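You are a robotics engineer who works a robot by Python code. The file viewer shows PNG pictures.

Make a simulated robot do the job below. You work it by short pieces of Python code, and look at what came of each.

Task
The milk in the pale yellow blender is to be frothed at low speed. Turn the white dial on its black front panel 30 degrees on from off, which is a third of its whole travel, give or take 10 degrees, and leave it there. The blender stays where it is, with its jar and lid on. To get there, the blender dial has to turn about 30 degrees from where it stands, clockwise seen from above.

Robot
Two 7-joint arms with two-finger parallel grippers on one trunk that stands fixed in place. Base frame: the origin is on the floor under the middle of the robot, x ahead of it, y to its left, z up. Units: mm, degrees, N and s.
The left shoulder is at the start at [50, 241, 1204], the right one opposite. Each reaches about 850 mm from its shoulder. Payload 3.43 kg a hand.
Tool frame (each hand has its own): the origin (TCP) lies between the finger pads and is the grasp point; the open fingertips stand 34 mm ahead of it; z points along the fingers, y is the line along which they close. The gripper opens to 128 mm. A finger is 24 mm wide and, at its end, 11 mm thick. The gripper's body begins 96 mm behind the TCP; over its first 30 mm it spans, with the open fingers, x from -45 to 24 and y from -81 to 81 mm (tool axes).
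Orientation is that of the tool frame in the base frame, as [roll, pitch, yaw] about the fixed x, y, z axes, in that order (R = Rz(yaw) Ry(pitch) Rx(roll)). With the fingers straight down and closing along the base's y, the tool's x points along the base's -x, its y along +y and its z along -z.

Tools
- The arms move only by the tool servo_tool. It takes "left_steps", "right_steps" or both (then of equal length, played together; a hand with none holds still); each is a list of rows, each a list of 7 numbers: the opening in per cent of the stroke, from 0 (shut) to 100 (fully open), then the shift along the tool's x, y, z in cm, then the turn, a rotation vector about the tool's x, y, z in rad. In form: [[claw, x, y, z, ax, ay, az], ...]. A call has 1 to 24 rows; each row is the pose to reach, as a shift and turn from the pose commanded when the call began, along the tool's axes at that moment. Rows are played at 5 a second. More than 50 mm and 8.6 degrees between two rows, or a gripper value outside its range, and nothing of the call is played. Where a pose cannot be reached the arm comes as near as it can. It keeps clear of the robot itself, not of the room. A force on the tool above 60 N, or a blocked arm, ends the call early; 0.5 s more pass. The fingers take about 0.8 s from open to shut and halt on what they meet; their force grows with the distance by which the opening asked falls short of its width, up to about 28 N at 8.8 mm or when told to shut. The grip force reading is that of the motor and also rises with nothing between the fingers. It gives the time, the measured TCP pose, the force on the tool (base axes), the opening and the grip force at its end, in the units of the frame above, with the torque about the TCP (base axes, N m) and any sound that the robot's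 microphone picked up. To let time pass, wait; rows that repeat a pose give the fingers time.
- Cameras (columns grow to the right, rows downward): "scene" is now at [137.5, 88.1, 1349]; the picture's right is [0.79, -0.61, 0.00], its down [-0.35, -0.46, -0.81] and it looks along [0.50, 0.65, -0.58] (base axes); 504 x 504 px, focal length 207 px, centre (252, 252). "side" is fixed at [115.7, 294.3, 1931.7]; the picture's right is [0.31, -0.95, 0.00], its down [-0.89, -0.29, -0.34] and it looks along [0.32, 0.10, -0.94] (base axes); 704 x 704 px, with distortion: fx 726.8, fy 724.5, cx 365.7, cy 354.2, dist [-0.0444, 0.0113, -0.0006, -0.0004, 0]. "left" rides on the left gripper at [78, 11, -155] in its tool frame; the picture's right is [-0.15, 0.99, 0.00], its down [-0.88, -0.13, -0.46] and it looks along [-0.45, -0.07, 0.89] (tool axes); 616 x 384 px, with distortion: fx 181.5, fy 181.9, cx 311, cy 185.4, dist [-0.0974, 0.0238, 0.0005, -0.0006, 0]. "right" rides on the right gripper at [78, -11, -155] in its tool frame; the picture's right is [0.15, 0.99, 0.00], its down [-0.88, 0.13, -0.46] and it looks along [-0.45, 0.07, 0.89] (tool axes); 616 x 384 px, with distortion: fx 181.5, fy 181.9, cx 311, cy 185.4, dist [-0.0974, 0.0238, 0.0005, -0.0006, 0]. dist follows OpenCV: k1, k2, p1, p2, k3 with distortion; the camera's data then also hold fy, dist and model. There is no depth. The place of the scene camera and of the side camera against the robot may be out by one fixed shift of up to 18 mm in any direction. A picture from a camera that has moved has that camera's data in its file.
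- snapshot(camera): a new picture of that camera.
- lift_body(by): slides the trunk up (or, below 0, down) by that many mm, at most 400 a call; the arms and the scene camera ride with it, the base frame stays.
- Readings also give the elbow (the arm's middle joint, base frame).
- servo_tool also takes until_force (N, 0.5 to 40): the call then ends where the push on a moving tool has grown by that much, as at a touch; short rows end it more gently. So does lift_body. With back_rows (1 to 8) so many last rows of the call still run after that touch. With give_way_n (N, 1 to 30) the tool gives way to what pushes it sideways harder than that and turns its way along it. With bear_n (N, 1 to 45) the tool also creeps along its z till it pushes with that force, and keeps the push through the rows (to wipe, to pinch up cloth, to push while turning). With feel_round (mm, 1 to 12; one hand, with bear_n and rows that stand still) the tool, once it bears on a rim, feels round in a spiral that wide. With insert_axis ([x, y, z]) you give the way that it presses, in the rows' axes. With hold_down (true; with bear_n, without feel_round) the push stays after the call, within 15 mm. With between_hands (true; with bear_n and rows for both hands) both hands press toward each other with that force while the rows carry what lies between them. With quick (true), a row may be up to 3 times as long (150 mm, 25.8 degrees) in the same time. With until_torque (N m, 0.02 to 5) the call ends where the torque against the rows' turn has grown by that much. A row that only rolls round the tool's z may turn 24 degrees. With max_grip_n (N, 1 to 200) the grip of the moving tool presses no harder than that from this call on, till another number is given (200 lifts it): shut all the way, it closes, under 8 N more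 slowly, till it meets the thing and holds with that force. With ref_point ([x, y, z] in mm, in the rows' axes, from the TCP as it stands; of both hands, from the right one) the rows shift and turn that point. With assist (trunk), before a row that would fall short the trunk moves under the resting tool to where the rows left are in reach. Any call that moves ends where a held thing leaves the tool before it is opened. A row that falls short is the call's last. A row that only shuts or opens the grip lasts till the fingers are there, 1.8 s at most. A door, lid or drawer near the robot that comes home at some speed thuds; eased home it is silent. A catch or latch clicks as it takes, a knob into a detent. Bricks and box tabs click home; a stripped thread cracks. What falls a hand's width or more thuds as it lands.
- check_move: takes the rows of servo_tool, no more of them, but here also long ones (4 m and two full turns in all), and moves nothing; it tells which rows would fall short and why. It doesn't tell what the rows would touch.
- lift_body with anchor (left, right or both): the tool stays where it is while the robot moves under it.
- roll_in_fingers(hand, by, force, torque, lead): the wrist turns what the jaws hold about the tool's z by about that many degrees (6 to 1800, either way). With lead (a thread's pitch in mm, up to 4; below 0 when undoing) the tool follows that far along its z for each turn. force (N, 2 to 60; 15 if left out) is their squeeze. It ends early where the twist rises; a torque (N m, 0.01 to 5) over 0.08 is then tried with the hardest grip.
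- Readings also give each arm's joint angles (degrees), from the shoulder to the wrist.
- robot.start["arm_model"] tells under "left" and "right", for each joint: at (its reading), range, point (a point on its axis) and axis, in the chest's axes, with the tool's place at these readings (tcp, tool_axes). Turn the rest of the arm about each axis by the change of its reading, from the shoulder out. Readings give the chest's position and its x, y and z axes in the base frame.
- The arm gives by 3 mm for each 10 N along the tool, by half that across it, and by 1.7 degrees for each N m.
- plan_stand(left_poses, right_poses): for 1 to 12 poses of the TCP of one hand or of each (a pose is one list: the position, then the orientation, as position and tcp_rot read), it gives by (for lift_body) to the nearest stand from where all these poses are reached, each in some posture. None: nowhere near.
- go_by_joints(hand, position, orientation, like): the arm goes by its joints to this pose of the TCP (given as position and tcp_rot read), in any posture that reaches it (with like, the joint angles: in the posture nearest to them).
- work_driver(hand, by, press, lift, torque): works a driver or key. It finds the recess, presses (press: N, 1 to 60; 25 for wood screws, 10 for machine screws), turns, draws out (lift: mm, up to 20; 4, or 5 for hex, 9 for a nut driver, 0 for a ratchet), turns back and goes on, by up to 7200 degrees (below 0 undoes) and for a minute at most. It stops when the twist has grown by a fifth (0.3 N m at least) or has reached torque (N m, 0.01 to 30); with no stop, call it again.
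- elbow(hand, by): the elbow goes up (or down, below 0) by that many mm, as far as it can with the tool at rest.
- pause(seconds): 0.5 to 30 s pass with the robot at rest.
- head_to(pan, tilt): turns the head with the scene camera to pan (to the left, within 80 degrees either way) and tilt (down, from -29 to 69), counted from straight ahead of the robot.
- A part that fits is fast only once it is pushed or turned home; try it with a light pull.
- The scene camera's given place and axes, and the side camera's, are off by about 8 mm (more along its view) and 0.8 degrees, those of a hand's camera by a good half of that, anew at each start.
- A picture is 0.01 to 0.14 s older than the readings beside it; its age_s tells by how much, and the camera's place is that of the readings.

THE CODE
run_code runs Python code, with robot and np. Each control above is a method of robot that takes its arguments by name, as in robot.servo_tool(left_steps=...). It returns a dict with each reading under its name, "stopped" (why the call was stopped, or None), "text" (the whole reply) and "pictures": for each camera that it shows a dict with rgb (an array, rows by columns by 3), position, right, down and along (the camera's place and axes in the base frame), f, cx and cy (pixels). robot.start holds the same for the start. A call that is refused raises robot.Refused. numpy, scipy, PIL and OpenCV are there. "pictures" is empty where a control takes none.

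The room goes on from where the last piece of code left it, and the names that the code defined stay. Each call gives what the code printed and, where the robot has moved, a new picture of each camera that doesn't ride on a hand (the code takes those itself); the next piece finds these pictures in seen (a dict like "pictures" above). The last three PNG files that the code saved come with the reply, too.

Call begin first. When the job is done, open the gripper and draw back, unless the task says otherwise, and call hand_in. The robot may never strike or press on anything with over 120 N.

Request:
begin()

```text
The code runs in /workdir/runs/start0.
time: 0.0
left_position: [387.5, 418.4, 1195.2]
left_tcp_rot: [-180.0, 0.1, 179.9]
left_ft_force: [-0.2, 0.6, 0.0]
left_torque: [0.01, 0.02, -0.01]
left_grip_width: 127.9
left_finger_force: 0.0
left_joint angles: [-9.2, 126.0, 22.3, 94.4, 126.4, -96.3, 16.6]
left_elbow: [96.8, 485.7, 1386.4]
right_position: [298.7, 59.2, 1195.0]
right_tcp_rot: [179.9, 0.0, -179.9]
right_ft_force: [0.0, 0.0, 0.6]
right_torque: [0.02, 0.0, -0.03]
right_grip_width: 128.2
right_finger_force: 0.2
right_joint angles: [118.0, 1.7, -74.8, 92.3, -60.6, 103.0, -82.1]
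right_elbow: [320.6, -229.8, 1353.1]
trunk travel left (down, up): [-375.0, 26.0]
chest position: [0.1, -0.4, 1202.7]
chest axes: [[1.0, 0.0004, 0.0], [-0.0004, 1.0, 0.0], [0.0, 0.0, 1.0]]
head pan, tilt: [52.5, 35.5]
at 0 s; pictures: scene, side
```

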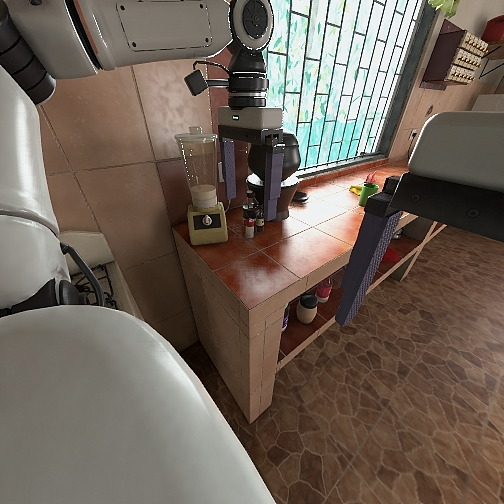

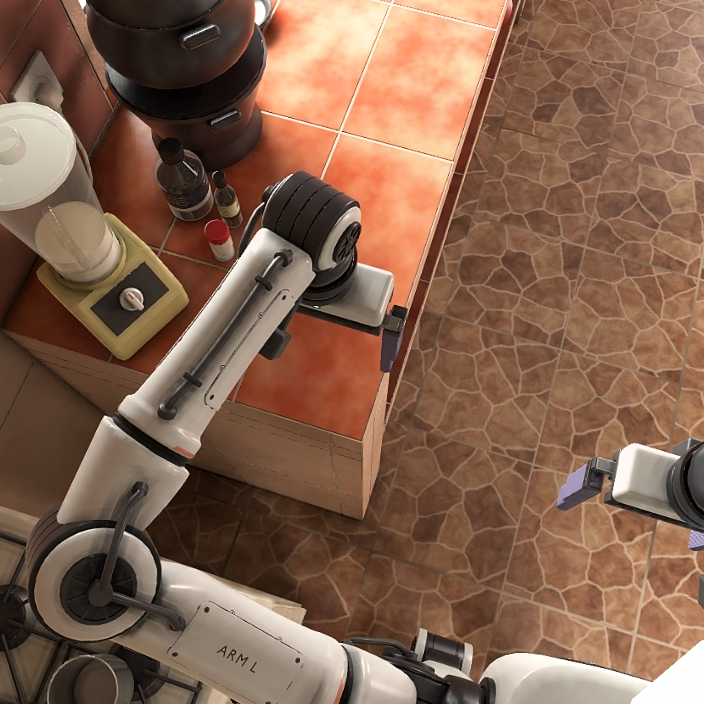

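```python
from PIL import Image
import cv2, json
print(robot.start.keys())
print(robot.start['arm_model'])
P0=robot.start['pictures']
for k,v in P0.items():
    print(k,{a:b for a,b in v.items() if a!='rgb'})
def crop(p,box,s,name):
    im=Image.fromarray(p['rgb']).crop(box)
    im=im.resize((int(im.width*s),int(im.height*s)),Image.BICUBIC); im.save(name)
crop(P0['side'],(20,190,260,380),4.5,'a.png')
crop(P0['scene'],(160,110,310,270),6,'b.png')
r=robot.snapshot(camera='left')
L0=r['pictures']['left']
print({a:b for a,b in L0.items() if a!='rgb'})
crop(L0,(0,0,616,384),2,'c.png')
```

```text
dict_keys(['stopped', 'text', 'time', 'left_position', 'left_tcp_rot', 'left_ft_force', 'left_torque', 'left_grip_width', 'left_finger_force', 'left_joint angles', 'left_elbow', 'right_position', 'right_tcp_rot', 'right_ft_force', 'right_torque', 'right_grip_width', 'right_finger_force', 'right_joint angles', 'right_elbow', 'trunk travel left (down, up)', 'chest position', 'chest axes', 'head pan, tilt', 'pictures', 'arm_model'])
{'left': {'at': [-9.23, 125.98, 22.28, 94.35, 126.41, -96.3, 16.6], 'range': [[-66.0, 170.0], [-23.0, 147.0], [-147.0, 147.0], [2.0, 144.0], [-164.0, 164.0], [-115.0, 115.0], [-172.0, 172.0]], 'point': [[50.0, 176.7, 0.0], [50.0, 241.1, 0.0], [58.8, 316.4, 53.9], [98.5, 487.5, 182.9], [193.3, 476.1, 205.2], [387.6, 418.3, 227.6], [387.6, 418.3, 172.6]], 'axis': [[0.0, -1.0, 0.0], [0.987, 0.0, -0.1604], [-0.0943, -0.8092, -0.5799], [0.254, 0.5437, -0.7999], [-0.9527, 0.2835, -0.1099], [-0.2852, -0.9585, -0.0001], [-0.0001, -0.0001, 1.0]], 'slides': [False, False, False, False, False, False, False], 'tcp': [387.6, 418.3, -8.4], 'tool_axes': [[-1.0, -0.0005, -0.0001], [-0.0005, 1.0, 0.0001], [0.0001, 0.0001, -1.0]]}, 'right': {'at': [118.01, 1.67, -74.75, 92.33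, -60.6, 103.02, -82.13], 'range': [[-66.0, 170.0], [-23.0, 147.0], [-147.0, 147.0], [2.0, 144.0], [-164.0, 164.0], [-115.0, 115.0], [-172.0, 172.0]], 'point': [[50.0, -176.8, 0.0], [50.0, -241.2, 0.0], [132.1, -243.9, 43.7], [321.6, -230.9, 150.4], [326.3, -138.1, 181.7], [298.8, 58.8, 227.8], [298.9, 58.8, 172.8]], 'axis': [[0.0, -1.0, 0.0], [0.4696, 0.0, -0.8829], [0.8825, -0.0291, 0.4694], [-0.4598, -0.2629, 0.8482], [-0.1345, 0.9648, 0.2261], [-0.9905, -0.1378, -0.0009], [0.0008, 0.001, -1.0]], 'slides': [False, False, False, False, False, False, False], 'tcp': [299.0, 59.0, -8.2], 'tool_axes': [[-1.0, -0.001, -0.0008], [-0.001, 1.0, 0.001], [0.0008, 0.001, -1.0]]}}
scene {'position': array([ 137.5,   88.1, 1349. ]), 'right': array([ 0.7938, -0.6081,  0.    ]), 'down': array([-0.3531, -0.4609, -0.8142]), 'along': array([ 0.4951,  0.6463, -0.5806]), 'f': 206.9, 'cx': 252.0, 'cy': 252.0, 'age_s': 0.032}
right {'position': array([ 220.9,   47.5, 1350.5]), 'right': array([-0.148 ,  0.989 ,  0.0021]), 'down': array([0.8808, 0.1309, 0.4552]), 'along': array([ 0.4498,  0.0691, -0.8904]), 'f': 181.5, 'cx': 311.0, 'cy': 185.4, 'fy': 181.9, 'dist': array([-0.0974,  0.0238,  0.0005, -0.0006,  0.    ]), 'model': 'radial', 'age_s': 0.046}
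left {'position': array([ 309.7,  429. , 1350.7]), 'right': array([ 1.464e-01,  9.893e-01, -3.000e-04]), 'down': array([ 0.8805, -0.1302,  0.4558]), 'along': array([ 0.4509, -0.067 , -0.8901]), 'f': 181.5, 'cx': 311.0, 'cy': 185.4, 'fy': 181.9, 'dist': array([-0.0974,  0.0238,  0.0005, -0.0006,  0.    ]), 'model': 'radial', 'age_s': 0.039}
side {'position': array([ 115.7,  294.3, 1931.7]), 'right': array([ 0.3086, -0.9512,  0.    ]), 'down': array([-0.8947, -0.2903, -0.3394]), 'along': array([ 0.3228,  0.1047, -0.9407]), 'f': 726.8, 'cx': 365.7, 'cy': 354.2, 'fy': 724.5, 'dist': array([-0.0444,  0.0113, -0.0006, -0.0004,  0.    ]), 'model': 'radial', 'age_s': 0.015}
{'position': array([ 309.7,  429. , 1350.7]), 'right': array([ 1.464e-01,  9.893e-01, -3.000e-04]), 'down': array([ 0.8805, -0.1302,  0.4558]), 'along': array([ 0.4509, -0.067 , -0.8901]), 'f': 181.5, 'cx': 311.0, 'cy': 185.4, 'fy': 181.9, 'dist': array([-0.0974,  0.0238,  0.0005, -0.0006,  0.    ]), 'model': 'radial', 'age_s': 0.039}
at 0 s; pictures: a.png, b.png, c.png
```

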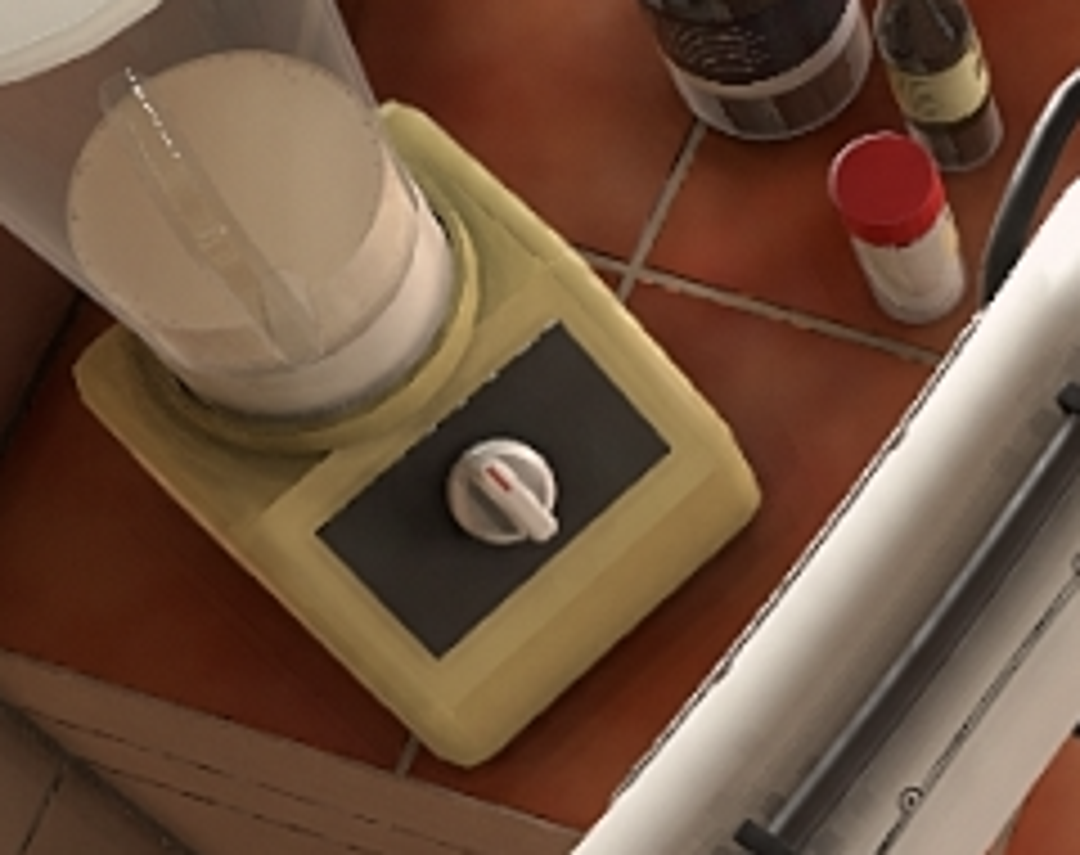

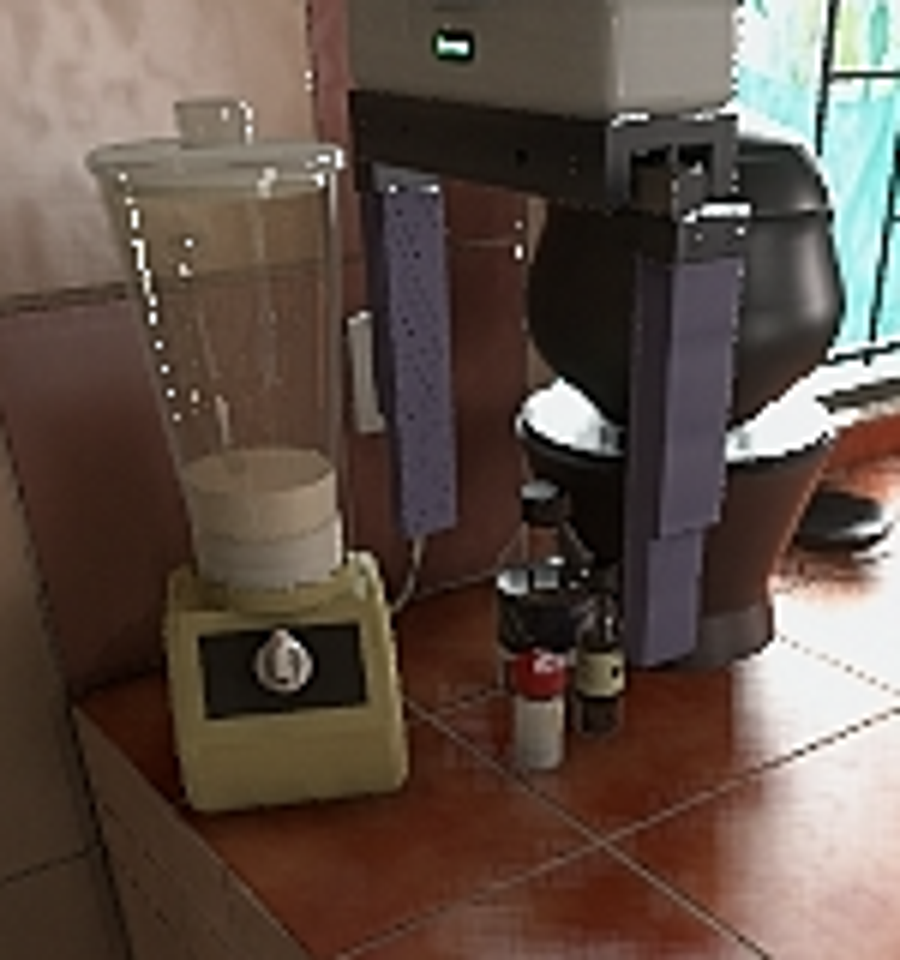

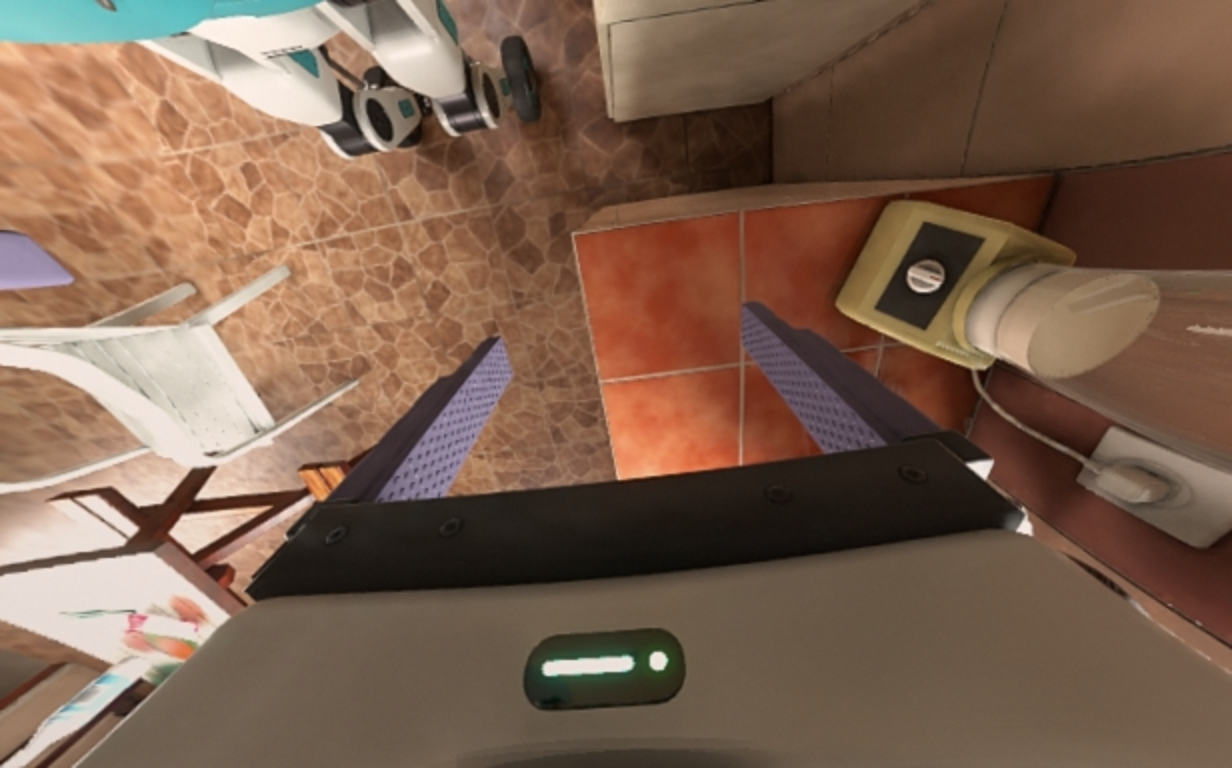

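```python
from scipy.spatial.transform import Rotation as Rot
np.set_printoptions(precision=3,suppress=True)
def K(p): return np.array([[p['f'],0,p['cx']],[0,p.get('fy',p['f']),p['cy']],[0,0,1.]])
def D(p): return np.array(p.get('dist',np.zeros(5)),float)
def Rc(p): return np.array([p['right'],p['down'],p['along']]).T
def ray(p,u,v):
    x=cv2.undistortPointsIter(np.array([[[u,v]]],float),K(p),D(p),None,None,(cv2.TERM_CRITERIA_COUNT|cv2.TERM_CRITERIA_EPS,100,1e-9))[0,0]
    d=Rc(p)@np.array([x[0],x[1],1]); return np.array(p['position'],float),d/np.linalg.norm(d)
def proj(p,X):
    Xc=(np.atleast_2d(X)-p['position'])@Rc(p)
    return cv2.projectPoints(Xc.astype(float),np.zeros(3),np.zeros(3),K(p),D(p))[0].reshape(-1,2)
def tri(rs):
    A=sum(np.eye(3)-np.outer(d,d) for o,d in rs); b=sum((np.eye(3)-np.outer(d,d))@o for o,d in rs)
    X=np.linalg.solve(A,b); return X,[round(float(np.linalg.norm(np.cross(X-o,d))),1) for o,d in rs]
def un(pt,off,s): return (pt[0]/s+off[0]-.5,pt[1]/s+off[1]-.5)
side=[(316,535),(559,321),(671,451),(439,660),(505,490)]
scene=[(198,636),(360,622),(367,704),(207,719),(283,660)]
left=[(985,238),(925,330),(874,307),(923,221),(926,276)]
C=[]
for a,b,c in zip(side,scene,left):
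    X,e=tri([ray(P0['side'],*un(a,(20,190),4.5)),ray(P0['scene'],*un(b,(160,110),6)),ray(L0,*un(c,(0,0),2))]); print(X,e); C.append(X)
C=np.array(C)
u=(C[1]-C[0]+C[2]-C[3])/2; v=(C[0]-C[3]+C[1]-C[2])/2
n=np.cross(u,v); n/=np.linalg.norm(n)
print(u,np.linalg.norm(u),v,np.linalg.norm(v),n,C[:4].mean(0))
```

```text
[ 386.081  777.115 1010.889] [9.3, 5.1, 8.5]
[ 475.09   733.109 1013.054] [9.2, 3.7, 8.0]
[455.872 695.992 977.876] [8.8, 2.9, 8.6]
[368.895 738.992 975.629] [9.7, 4.8, 9.5]
[ 419.046  729.434 1004.476] [9.0, 4.1, 8.7]
[ 87.993 -43.503   2.206] 98.18406260272931 [18.202 37.62  35.219] 54.65261909929306 [-0.301 -0.57   0.764] [421.484 736.302 994.362]
at 0 s; pictures: none, as the robot has not moved
```

```python
def pose(r,h='left'):
    return np.array(r[h+'_position'],float),Rot.from_euler('xyz',r[h+'_tcp_rot'],degrees=True)
last=r
def rows_to(p0,R0,p1,R1,claw,step=25,astep=5,nmin=2):
    dp=R0.inv().apply(p1-p0); rv=(R0.inv()*R1).as_rotvec()
    N=int(max(nmin,np.ceil(np.linalg.norm(dp)/step),np.ceil(np.degrees(np.linalg.norm(rv))/astep)))
    return [[float(claw)]+list(map(float,dp/10*(i/N)))+list(map(float,rv*(i/N))) for i in range(1,N+1)]
def show(r):
    for k in ['stopped','time','left_position','left_tcp_rot','left_ft_force','left_torque','left_grip_width','left_finger_force','left_joint angles','left_elbow']:
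        print(k,r.get(k))
def frame(n,roll=0):
    z=-n/np.linalg.norm(n); y=np.cross([0,0,1.],z); y/=np.linalg.norm(y); x=np.cross(y,z)
    return Rot.from_matrix(np.array([x,y,z]).T)*Rot.from_rotvec([0,0,np.radians(roll)])
dial=C[4].copy()
Rg=frame(n); print(Rg.as_matrix())
p0,R0=pose(robot.start)
p1=dial+n*130
rows=rows_to(p0,R0,p1,Rg,100); print(len(rows))
print(robot.check_move(left_steps=rows)['text'])
rr=rows_to(p0,R0,dial,Rg,100,step=1000,astep=200,nmin=1)+rows_to(p0,R0,dial,frame(n,35),100,step=1000,astep=200,nmin=1)
print(robot.check_move(left_steps=rows+rr)['text'])
```

```text
[[-0.357 -0.884  0.301]
 [-0.676  0.467  0.57 ]
 [-0.645 -0.    -0.764]]
15
every row is in reach
every row is in reach
at 0 s; pictures: scene, side
```

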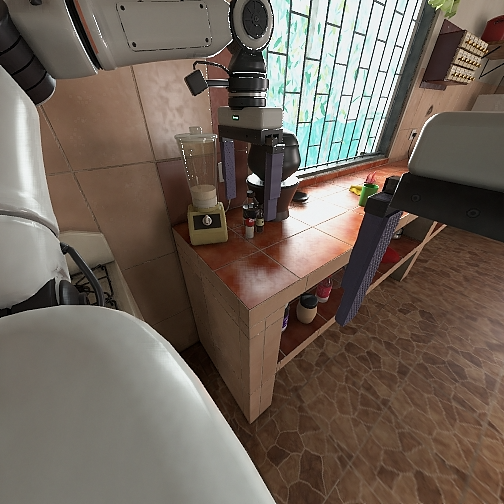

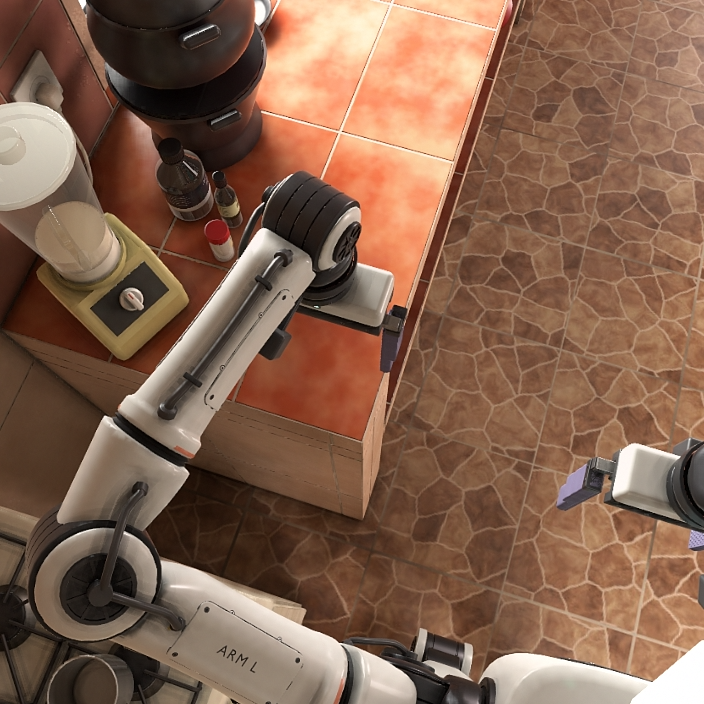

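```python
r=robot.servo_tool(left_steps=rows); show(r)
cmd=(p1.copy(),Rg)
def go(p,R,claw,step=25,astep=5,**kw):
    global cmd,last
    r=robot.servo_tool(left_steps=rows_to(cmd[0],cmd[1],p,R,claw,step,astep),**kw)
    cmd=(np.array(p,float),R) if r['stopped'] is None else pose(r)
    last=r; return r
def snap():
    return robot.snapshot(camera='left')['pictures']['left']
L1=snap(); crop(L1,(0,0,616,384),2,'c.png')
print(proj(L1,C))
```

```text
stopped None
time 3.6
left_position [379.1, 655.9, 1103.4]
left_tcp_rot [-179.8, 40.3, -117.6]
left_ft_force [0.2, -0.3, -0.9]
left_torque [0.02, 0.0, 0.0]
left_grip_width 127.9
left_finger_force 0.1
left_joint angles [30.8, 112.9, -32.6, 108.4, 69.6, -71.1, 76.5]
left_elbow [6.9, 530.0, 1309.8]
[[341.252 155.329]
 [284.727 164.999]
 [277.685 133.869]
 [337.014 122.851]
 [309.337 147.453]]
at 4 s; pictures: scene, side, c.png
```

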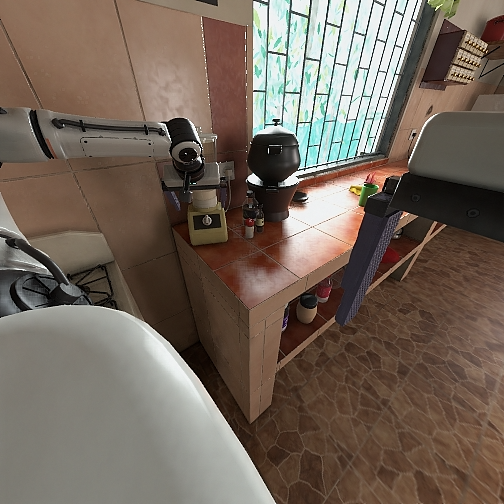

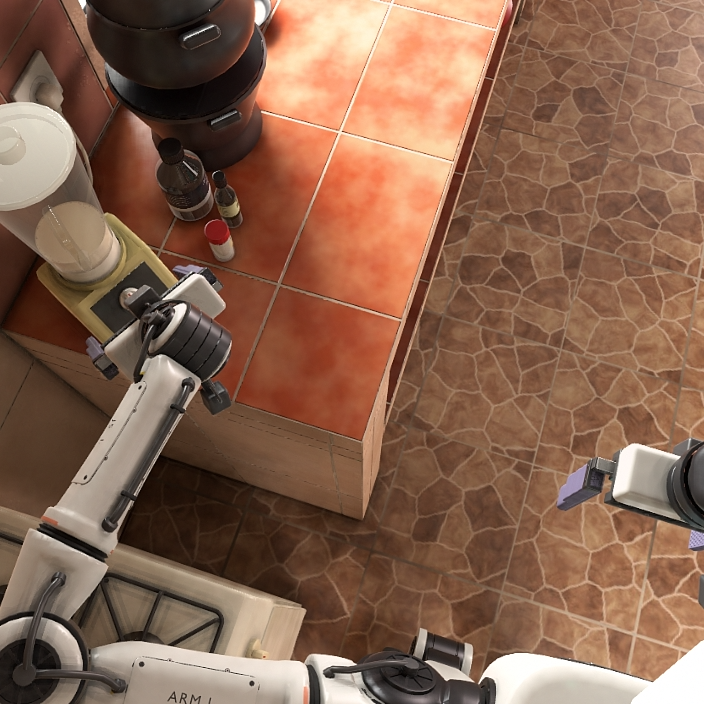

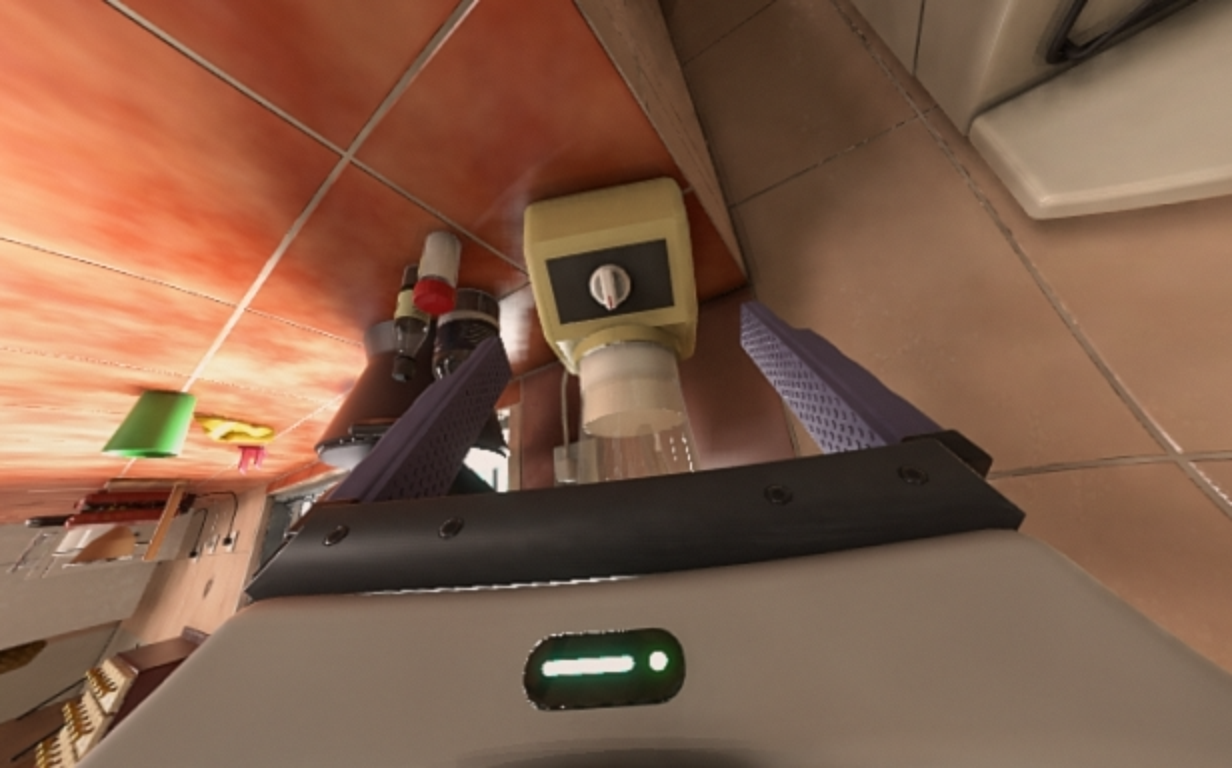

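```python
views=[L1]
for off,roll in [((0,0,-70),0),((-30,45,-85),0),((-30,-45,-85),0),((-50,0,-75),0)]:
    r=go(dial+Rg.apply(off),frame(n,roll),100); print(r['stopped'],r['left_position'],r['left_ft_force'])
    robot.pause(seconds=0.5)
    views.append(snap())
ims=[];offs=[]
for p in views[1:]:
    c=proj(p,dial)[0]; o=(int(c[0])-65,int(c[1])-50); offs.append(o)
    ims.append(np.array(Image.fromarray(p['rgb']).crop((o[0],o[1],o[0]+120,o[1]+90)).resize((720,540),Image.BICUBIC)))
print(offs)
Image.fromarray(np.vstack([np.hstack(ims[:2]),np.hstack(ims[2:])])).save('a.png')
```

```text
None [397.7, 689.0, 1058.2] [0.0, -0.9, 0.8]
None [364.9, 720.7, 1088.1] [-0.6, -0.1, 0.4]
None [444.3, 680.6, 1089.8] [1.0, 0.1, -0.2]
None [413.8, 719.7, 1094.5] [0.3, -0.2, -0.3]
[(244, 110), (209, 90), (276, 79), (239, 71)]
at 10 s; pictures: scene, side, a.png
```

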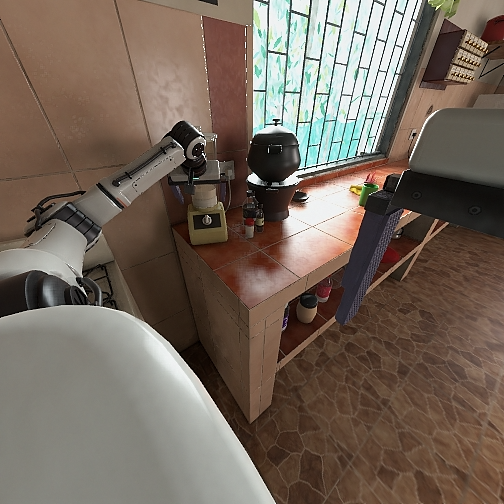

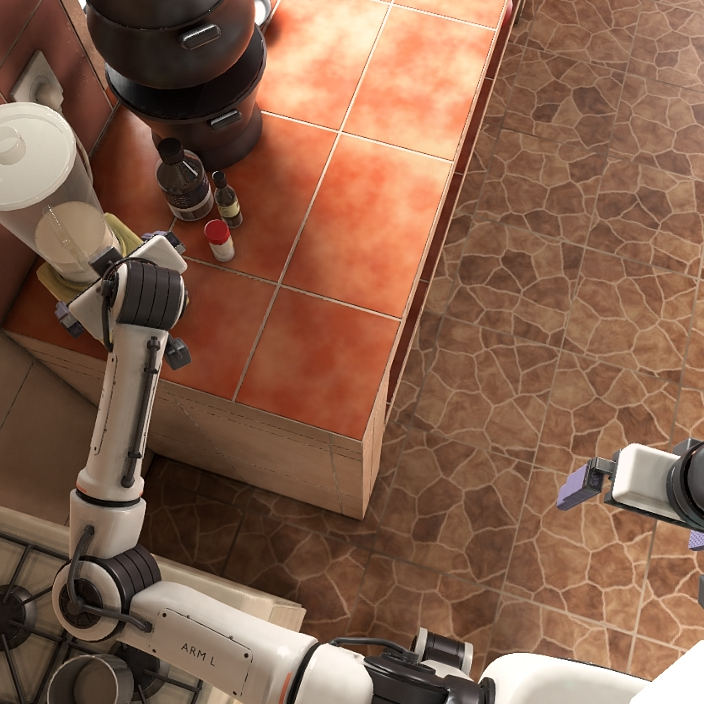

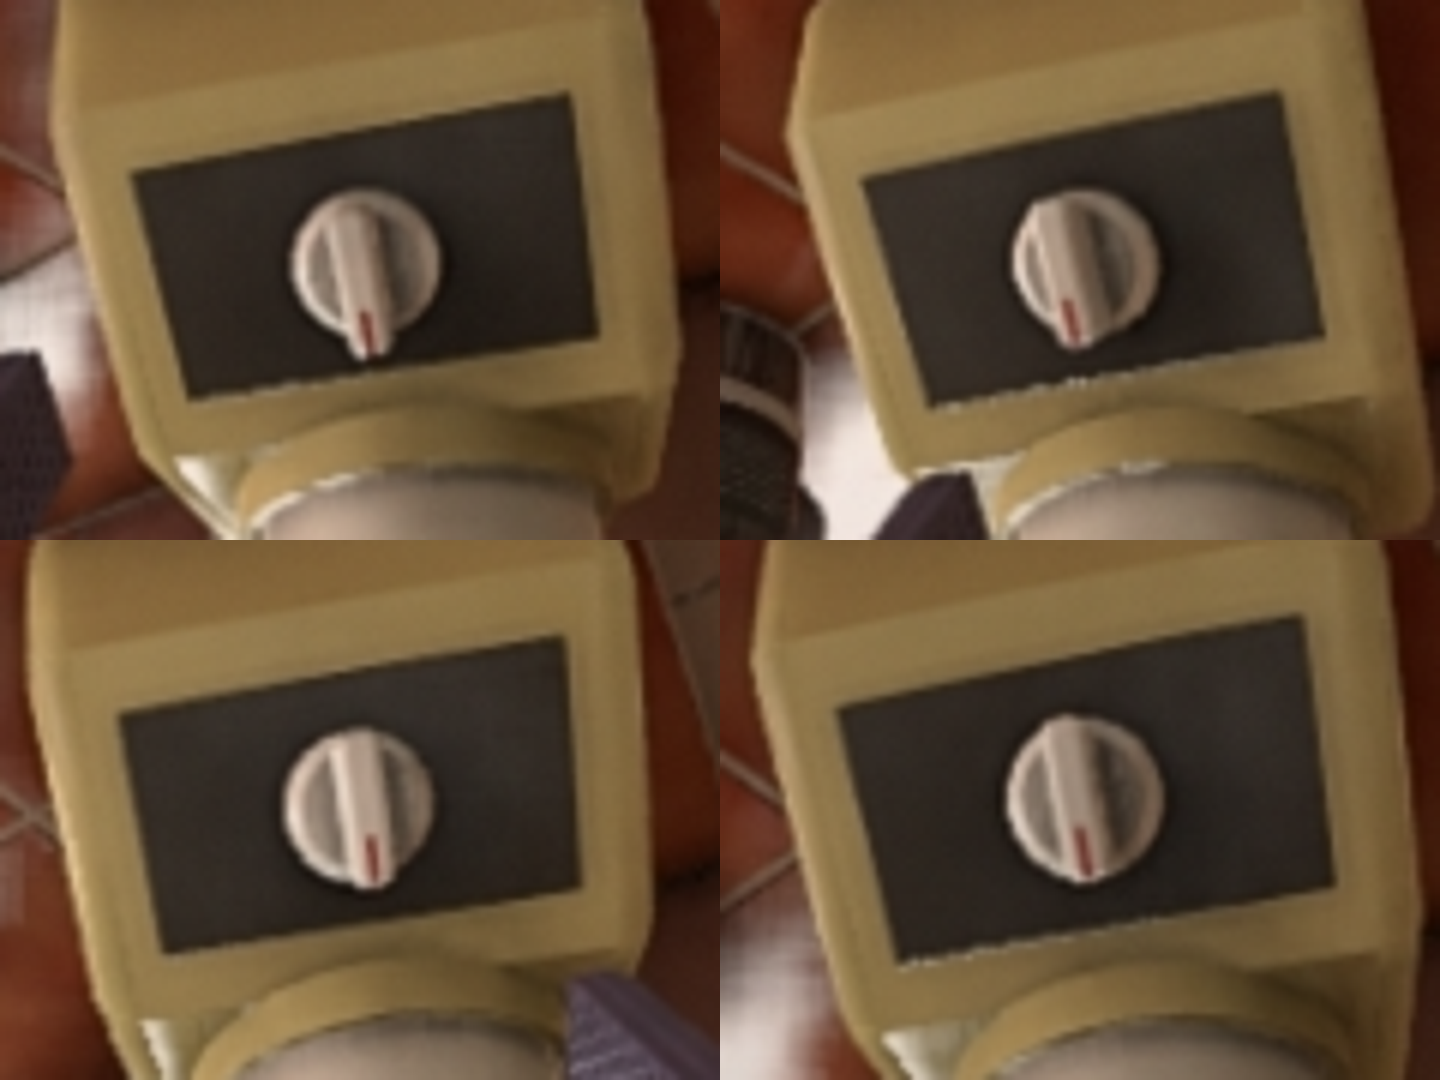

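```python
r=go(dial+Rg.apply((0,0,-85)),Rg,100); show(r)
# order: TL,TR,BR,BL (blender's own), disc centre, red mark centre, ridge tip (mark end)
pts=[[(600,337),(189,401),(131,173),(570,91),(367,262),(367,332),(371,360)],
     [(1325,336),(930,409),(862,180),(1281,91),(1087,263),(1071,321),(1076,349)],
     [(582,887),(164,955),(119,714),(565,635),(359,805),(373,857),(377,888)],
     [(1336,885),(897,964),(837,708),(1303,615),(1086,800),(1084,851),(1089,884)]]
org=[(0,0),(720,0),(0,540),(720,540)]
obs=[[un((q[0]-g[0],q[1]-g[1]),o,6) for q in ps] for ps,g,o in zip(pts,org,offs)]
Q=[]
for j in range(7):
    X,e=tri([ray(views[1+i],*obs[i][j]) for i in range(4)]); print(j,X,e); Q.append(X)
Q=np.array(Q)
u=(Q[1]-Q[0]+Q[2]-Q[3])/2; v=(Q[0]-Q[3]+Q[1]-Q[2])/2
n2=np.cross(u,v); n2/=np.linalg.norm(n2)
print(u,np.linalg.norm(u),v,np.linalg.norm(v),n2,Q[:4].mean(0))
print((Q-Q[:4].mean(0))@np.array([u/np.linalg.norm(u),v/np.linalg.norm(v),n2]).T)
Lo=snap()
r=go(cmd[0],cmd[1],25); r=go(cmd[0],cmd[1],25);r=go(cmd[0],cmd[1],25); show(r)
La=snap()
r=go(cmd[0],cmd[1],0); r=go(cmd[0],cmd[1],0); show(r)
Lb=snap()
pp,RR=pose(r)
crop(La,(230,110,390,270),6,'a.png');crop(Lb,(230,110,390,270),6,'b.png')
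for t in [(0,0,34),(12,0,34),(-12,0,34),(0,0,0),(12,0,0)]:
    print(t,(proj(Lb,pp+RR.apply(t))[0]+.5-[230,110])*6)
```

```text
stopped None
time 11.2
left_position [394.4, 680.5, 1069.5]
left_tcp_rot [-179.9, 40.4, -117.7]
left_ft_force [0.0, 0.6, 0.7]
left_torque [0.01, -0.02, 0.01]
left_grip_width 127.9
left_finger_force 0.0
left_joint angles [-3.9, 69.5, 32.1, 103.1, 37.6, -98.1, 51.8]
left_elbow [58.8, 532.4, 1101.5]
0 [ 388.81   767.106 1007.762] [1.4, 0.9, 1.0, 0.6]
1 [ 477.746  724.46  1008.24 ] [1.1, 0.6, 0.6, 0.4]
2 [461.277 690.172 969.054] [0.9, 0.6, 0.5, 0.7]
3 [372.713 733.906 967.342] [0.5, 0.6, 0.5, 0.5]
4 [423.607 725.247 992.933] [0.7, 0.7, 0.5, 0.4]
5 [ 419.497  716.532 1015.626] [1.1, 0.6, 0.8, 0.6]
6 [ 421.202  719.763 1020.422] [1.0, 0.8, 0.6, 0.5]
[ 88.75  -43.19    1.095] 98.70725797452116 [16.282 33.744 39.802] 54.66279182988518 [-0.325 -0.651  0.685] [425.136 728.911 988.099]
[[-49.157  27.075   0.419]
 [ 49.473  27.588  -0.419]
 [ 49.234 -27.017   0.419]
 [-49.551 -27.646  -0.419]
 [  0.282   0.802   6.197]
 [  0.651  10.722  28.766]
 [  0.824  16.716  29.393]]
stopped None
time 13.3
left_position [394.1, 680.3, 1069.5]
left_tcp_rot [-180.0, 40.2, -117.8]
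left_ft_force [0.2, 0.8, -1.2]
left_torque [-0.03, 0.0, 0.02]
left_grip_width 32.0
left_finger_force 0.1
left_joint angles [-3.8, 69.6, 31.9, 102.9, 37.9, -98.3, 51.8]
left_elbow [63.1, 535.2, 1101.6]
stopped None
time 14.8
left_position [394.1, 680.3, 1069.5]
left_tcp_rot [-180.0, 40.2, -117.8]
left_ft_force [-0.4, 0.3, -0.6]
left_torque [-0.01, 0.01, -0.01]
left_grip_width 0.0
left_finger_force 21.7
left_joint angles [-3.8, 69.6, 31.9, 102.9, 37.9, -98.3, 51.8]
left_elbow [63.1, 535.2, 1101.6]
(0, 0, 34) [485.762 369.174]
(12, 0, 34) [476.154 309.377]
(-12, 0, 34) [494.892 426.062]
(0, 0, 0) [484.925 450.526]
(12, 0, 0) [473.566 382.429]
at 15 s; pictures: scene, side, a.png, b.png
```

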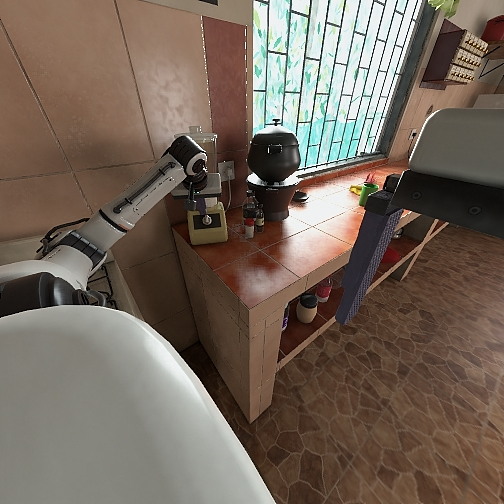

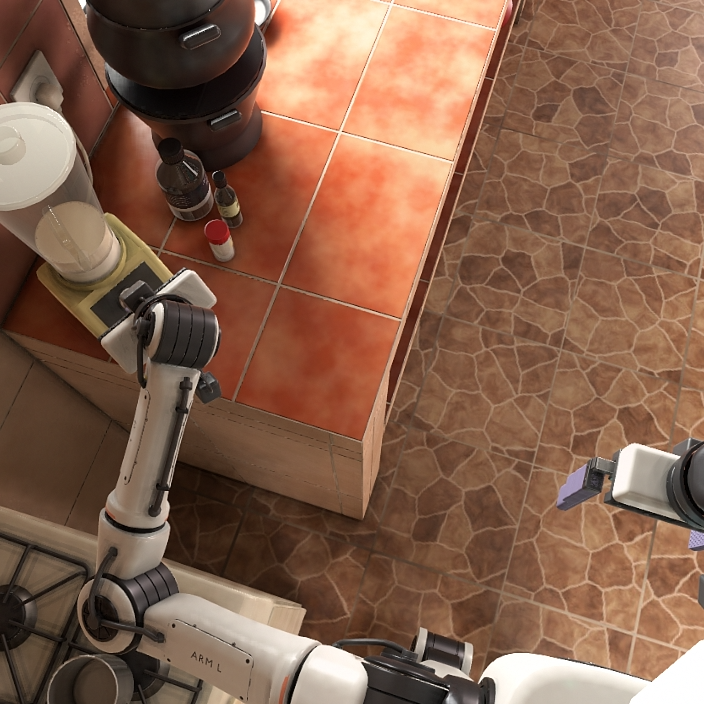

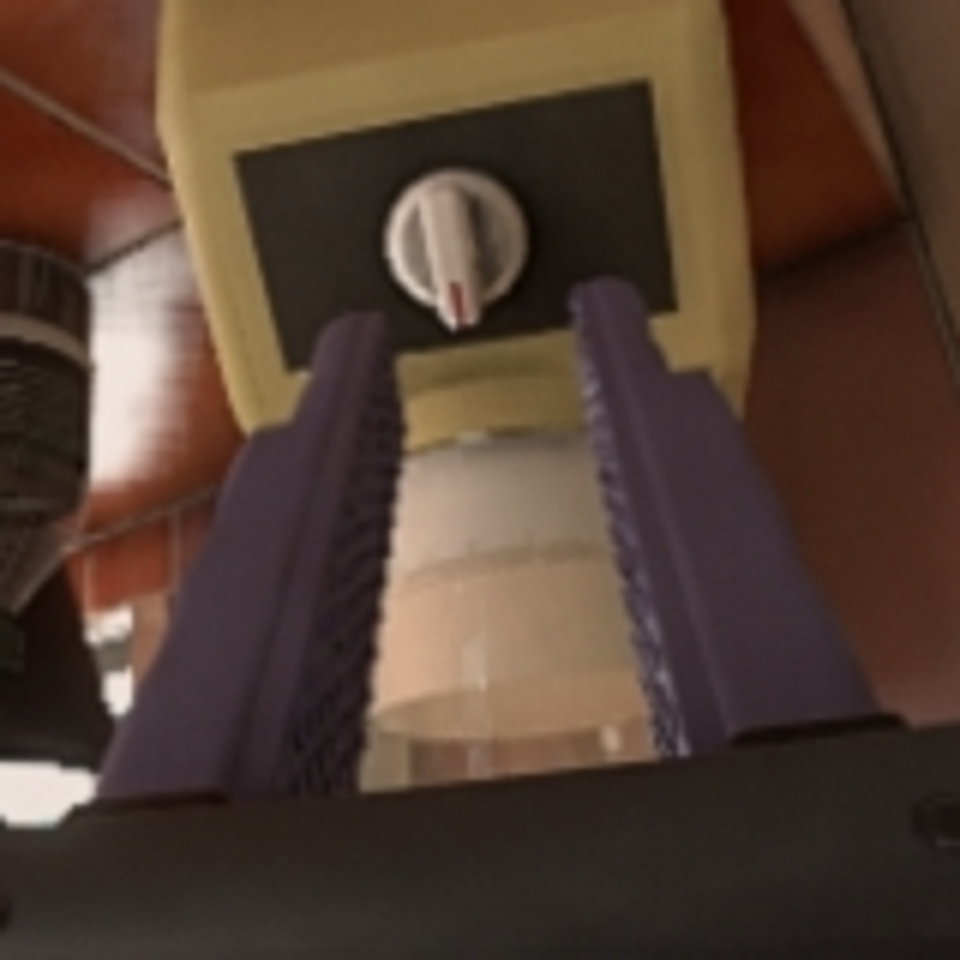

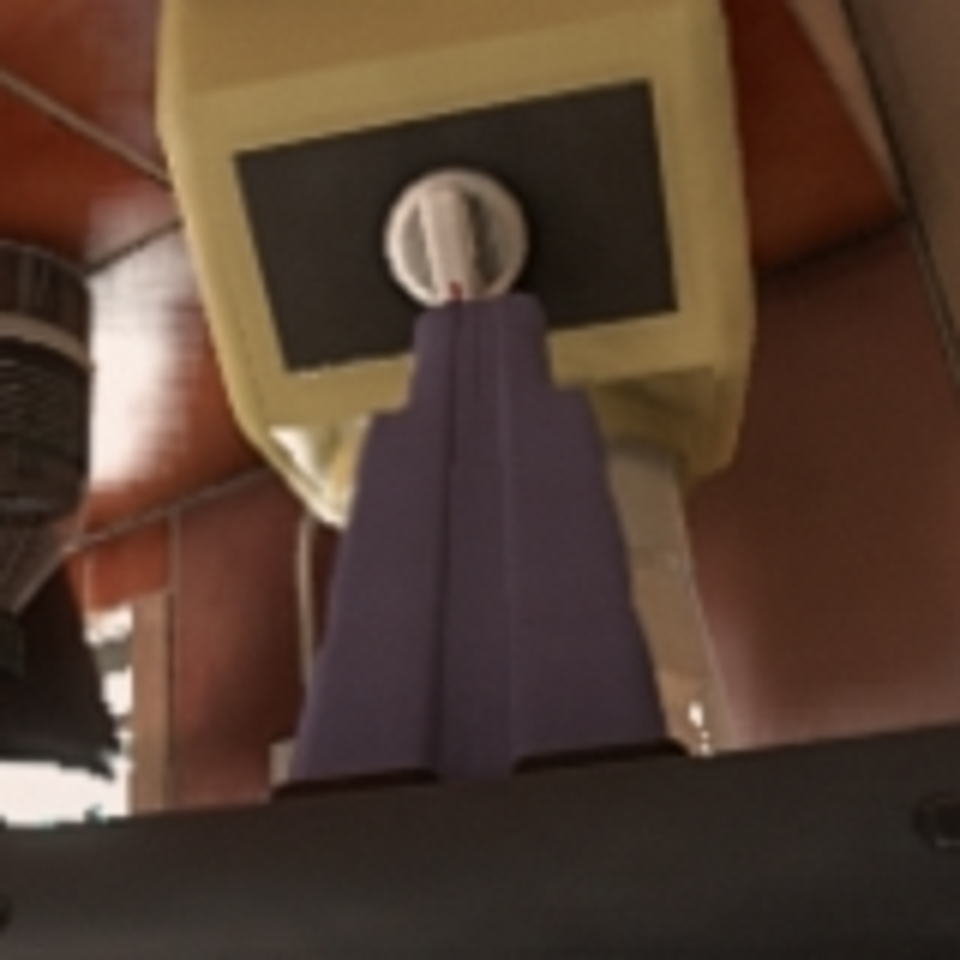

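```python
r=go(cmd[0],cmd[1],25)
r=robot.elbow(hand='left',by=150); show(r)
from scipy.optimize import least_squares
def adj(p,d):
    q=dict(p); R=Rc(p); U,_,Vt=np.linalg.svd(R); R=U@Vt
    q['position']=np.array(p['position'])+R@d[:3]
    R2=R@Rot.from_rotvec(np.radians(d[3:])).as_matrix()
    q['right'],q['down'],q['along']=R2.T; return q
def panel(x):
    c=x[:3]; yaw,t=np.radians(x[3:5])
    f=np.array([np.cos(yaw),np.sin(yaw),0]); U=np.array([f[1],-f[0],0])
    V=f*np.cos(t)+np.array([0,0,np.sin(t)]); N=np.cross(U,V)
    return c,U,V,N
def model(x):
    c,U,V,N=panel(x); w,h=x[5]/2,x[6]/2
    return np.array([c-w*U+h*V,c+w*U+h*V,c+w*U-h*V,c-w*U-h*V,c+x[7]*U+x[8]*V+x[9]*N,c+x[10]*U+x[11]*V+x[12]*N])
hand_obs=[(views[1+i],obs[i][:6],.3) for i in range(4)]
hand_obs.append((Lb,[un(q,(230,110),6) for q in [(679,311),(287,372),(233,156),(650,80),(457,238)]],.3))
hand_obs.append((L0,[un(q,(0,0),2) for q in left[:4]],.7))
hand_obs.append((L1,[un(q,(0,0),2) for q in [(674,305),(561,324),(546,260),(666,239)]],.7))
side_o=[un(q,(20,190),4.5) for q in side[:4]]; scene_o=[un(q,(160,110),6) for q in scene[:4]]
def res(x):
    M=model(x); out=[]
    for p,o,s in hand_obs: out+=list(((proj(adj(p,x[13:19]),M[:len(o)])-o)/s).ravel())
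    out+=list(((proj(adj(P0['side'],x[19:25]),M[:4])-side_o)/.4).ravel())
    out+=list(((proj(adj(P0['scene'],x[25:31]),M[:4])-scene_o)/.4).ravel())
    out+=list((proj(adj(Lb,x[13:19]),pp+RR.apply((12,0,34)))[0]-un((478,297),(230,110),6))/[.4,1.0])
    out+=list(x[13:19]/[3,3,3,.4,.4,.4])+list(x[19:25]/[10,10,12,.7,.7,.7])+list(x[25:31]/[10,10,12,.7,.7,.7])
    return np.array(out)
x0=np.r_[Q[:4].mean(0),64,45,98,55,0,0,6,0,10,28,np.zeros(18)]
S=least_squares(res,x0); xs=S.x
sd=np.sqrt(np.diag(np.linalg.inv(S.jac.T@S.jac)))
print(xs[:13],'\n',sd[:13],'\n',xs[13:],np.sqrt(np.mean(S.fun**2)))
print(panel(xs))
```

```text
stopped None
time 17.6
left_position [394.5, 680.0, 1069.8]
left_tcp_rot [-179.9, 40.2, -117.8]
left_ft_force [-1.0, 0.6, 0.4]
left_torque [-0.01, -0.01, -0.01]
left_grip_width 32.0
left_finger_force 0.1
left_joint angles [-53.7, 81.1, 67.1, 103.0, 51.2, -86.6, 63.7]
left_elbow [30.4, 550.4, 1176.6]
[427.9   732.445 987.797  65.147  45.845  99.077  54.821   0.102   0.588
   5.77   -0.009  10.285  29.345] 
 [0.604 1.271 1.328 0.2   0.744 0.304 0.221 0.257 0.252 1.459 0.292 0.469
 1.33 ] 
 [-2.004  2.058  3.722  0.104  0.506 -0.217  3.875 -2.309  9.071  0.225
  0.466  0.204  5.163  5.884 -5.412 -0.218  0.245 -0.377] 0.9453382238439411
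(array([427.9  , 732.445, 987.797]), array([ 0.907, -0.42 ,  0.   ]), array([0.293, 0.632, 0.717]), array([-0.302, -0.651,  0.697]))
at 18 s; pictures: scene, side
```

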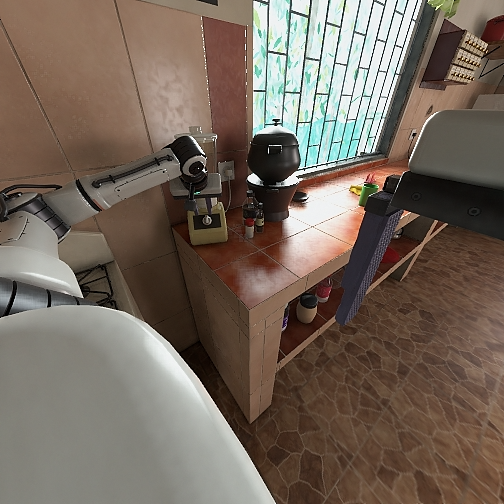

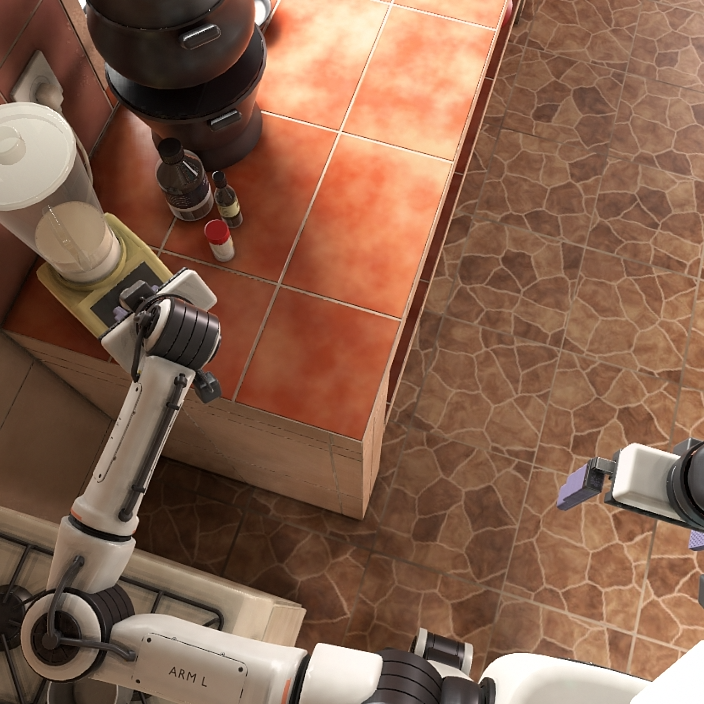

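```python
xx=xs.copy(); xx[4]=45.4
c,U,V,N=panel(xx); c=c+0.3*V
Rg=frame(N)
r=go(c+N*(34+40),Rg,25,step=12); robot.pause(seconds=0.5); show(r)
print('target',cmd[0],cmd[1].as_euler('xyz',degrees=True))
L2=snap()
def overlay(p,name,box=(240,115,380,235),s=8,extra=None):
    q=adj(p,xs[13:19])
    im=np.array(Image.fromarray(p['rgb']).crop(box).resize(((box[2]-box[0])*s,(box[3]-box[1])*s),Image.BICUBIC))
    pts=model(xs) if extra is None else np.vstack([model(xs)[:5],extra])
    for w in (proj(q,pts)+.5-box[:2])*s: cv2.circle(im,(int(w[0]),int(w[1])),3,(0,255,0),-1)
    Image.fromarray(im).save(name)
overlay(L2,'a.png')
```

```text
stopped None
time 18.8
left_position [405.0, 684.2, 1040.4]
left_tcp_rot [179.7, 45.3, -115.0]
left_ft_force [0.2, -0.8, 0.0]
left_torque [-0.02, 0.01, 0.01]
left_grip_width 32.0
left_finger_force 0.2
left_joint angles [-52.6, 82.4, 57.5, 103.9, 43.4, -81.9, 73.5]
left_elbow [36.5, 551.8, 1178.4]
target [ 405.844  684.826 1039.97 ] [-180.      45.4   -114.853]
at 19 s; pictures: scene, side, a.png
```

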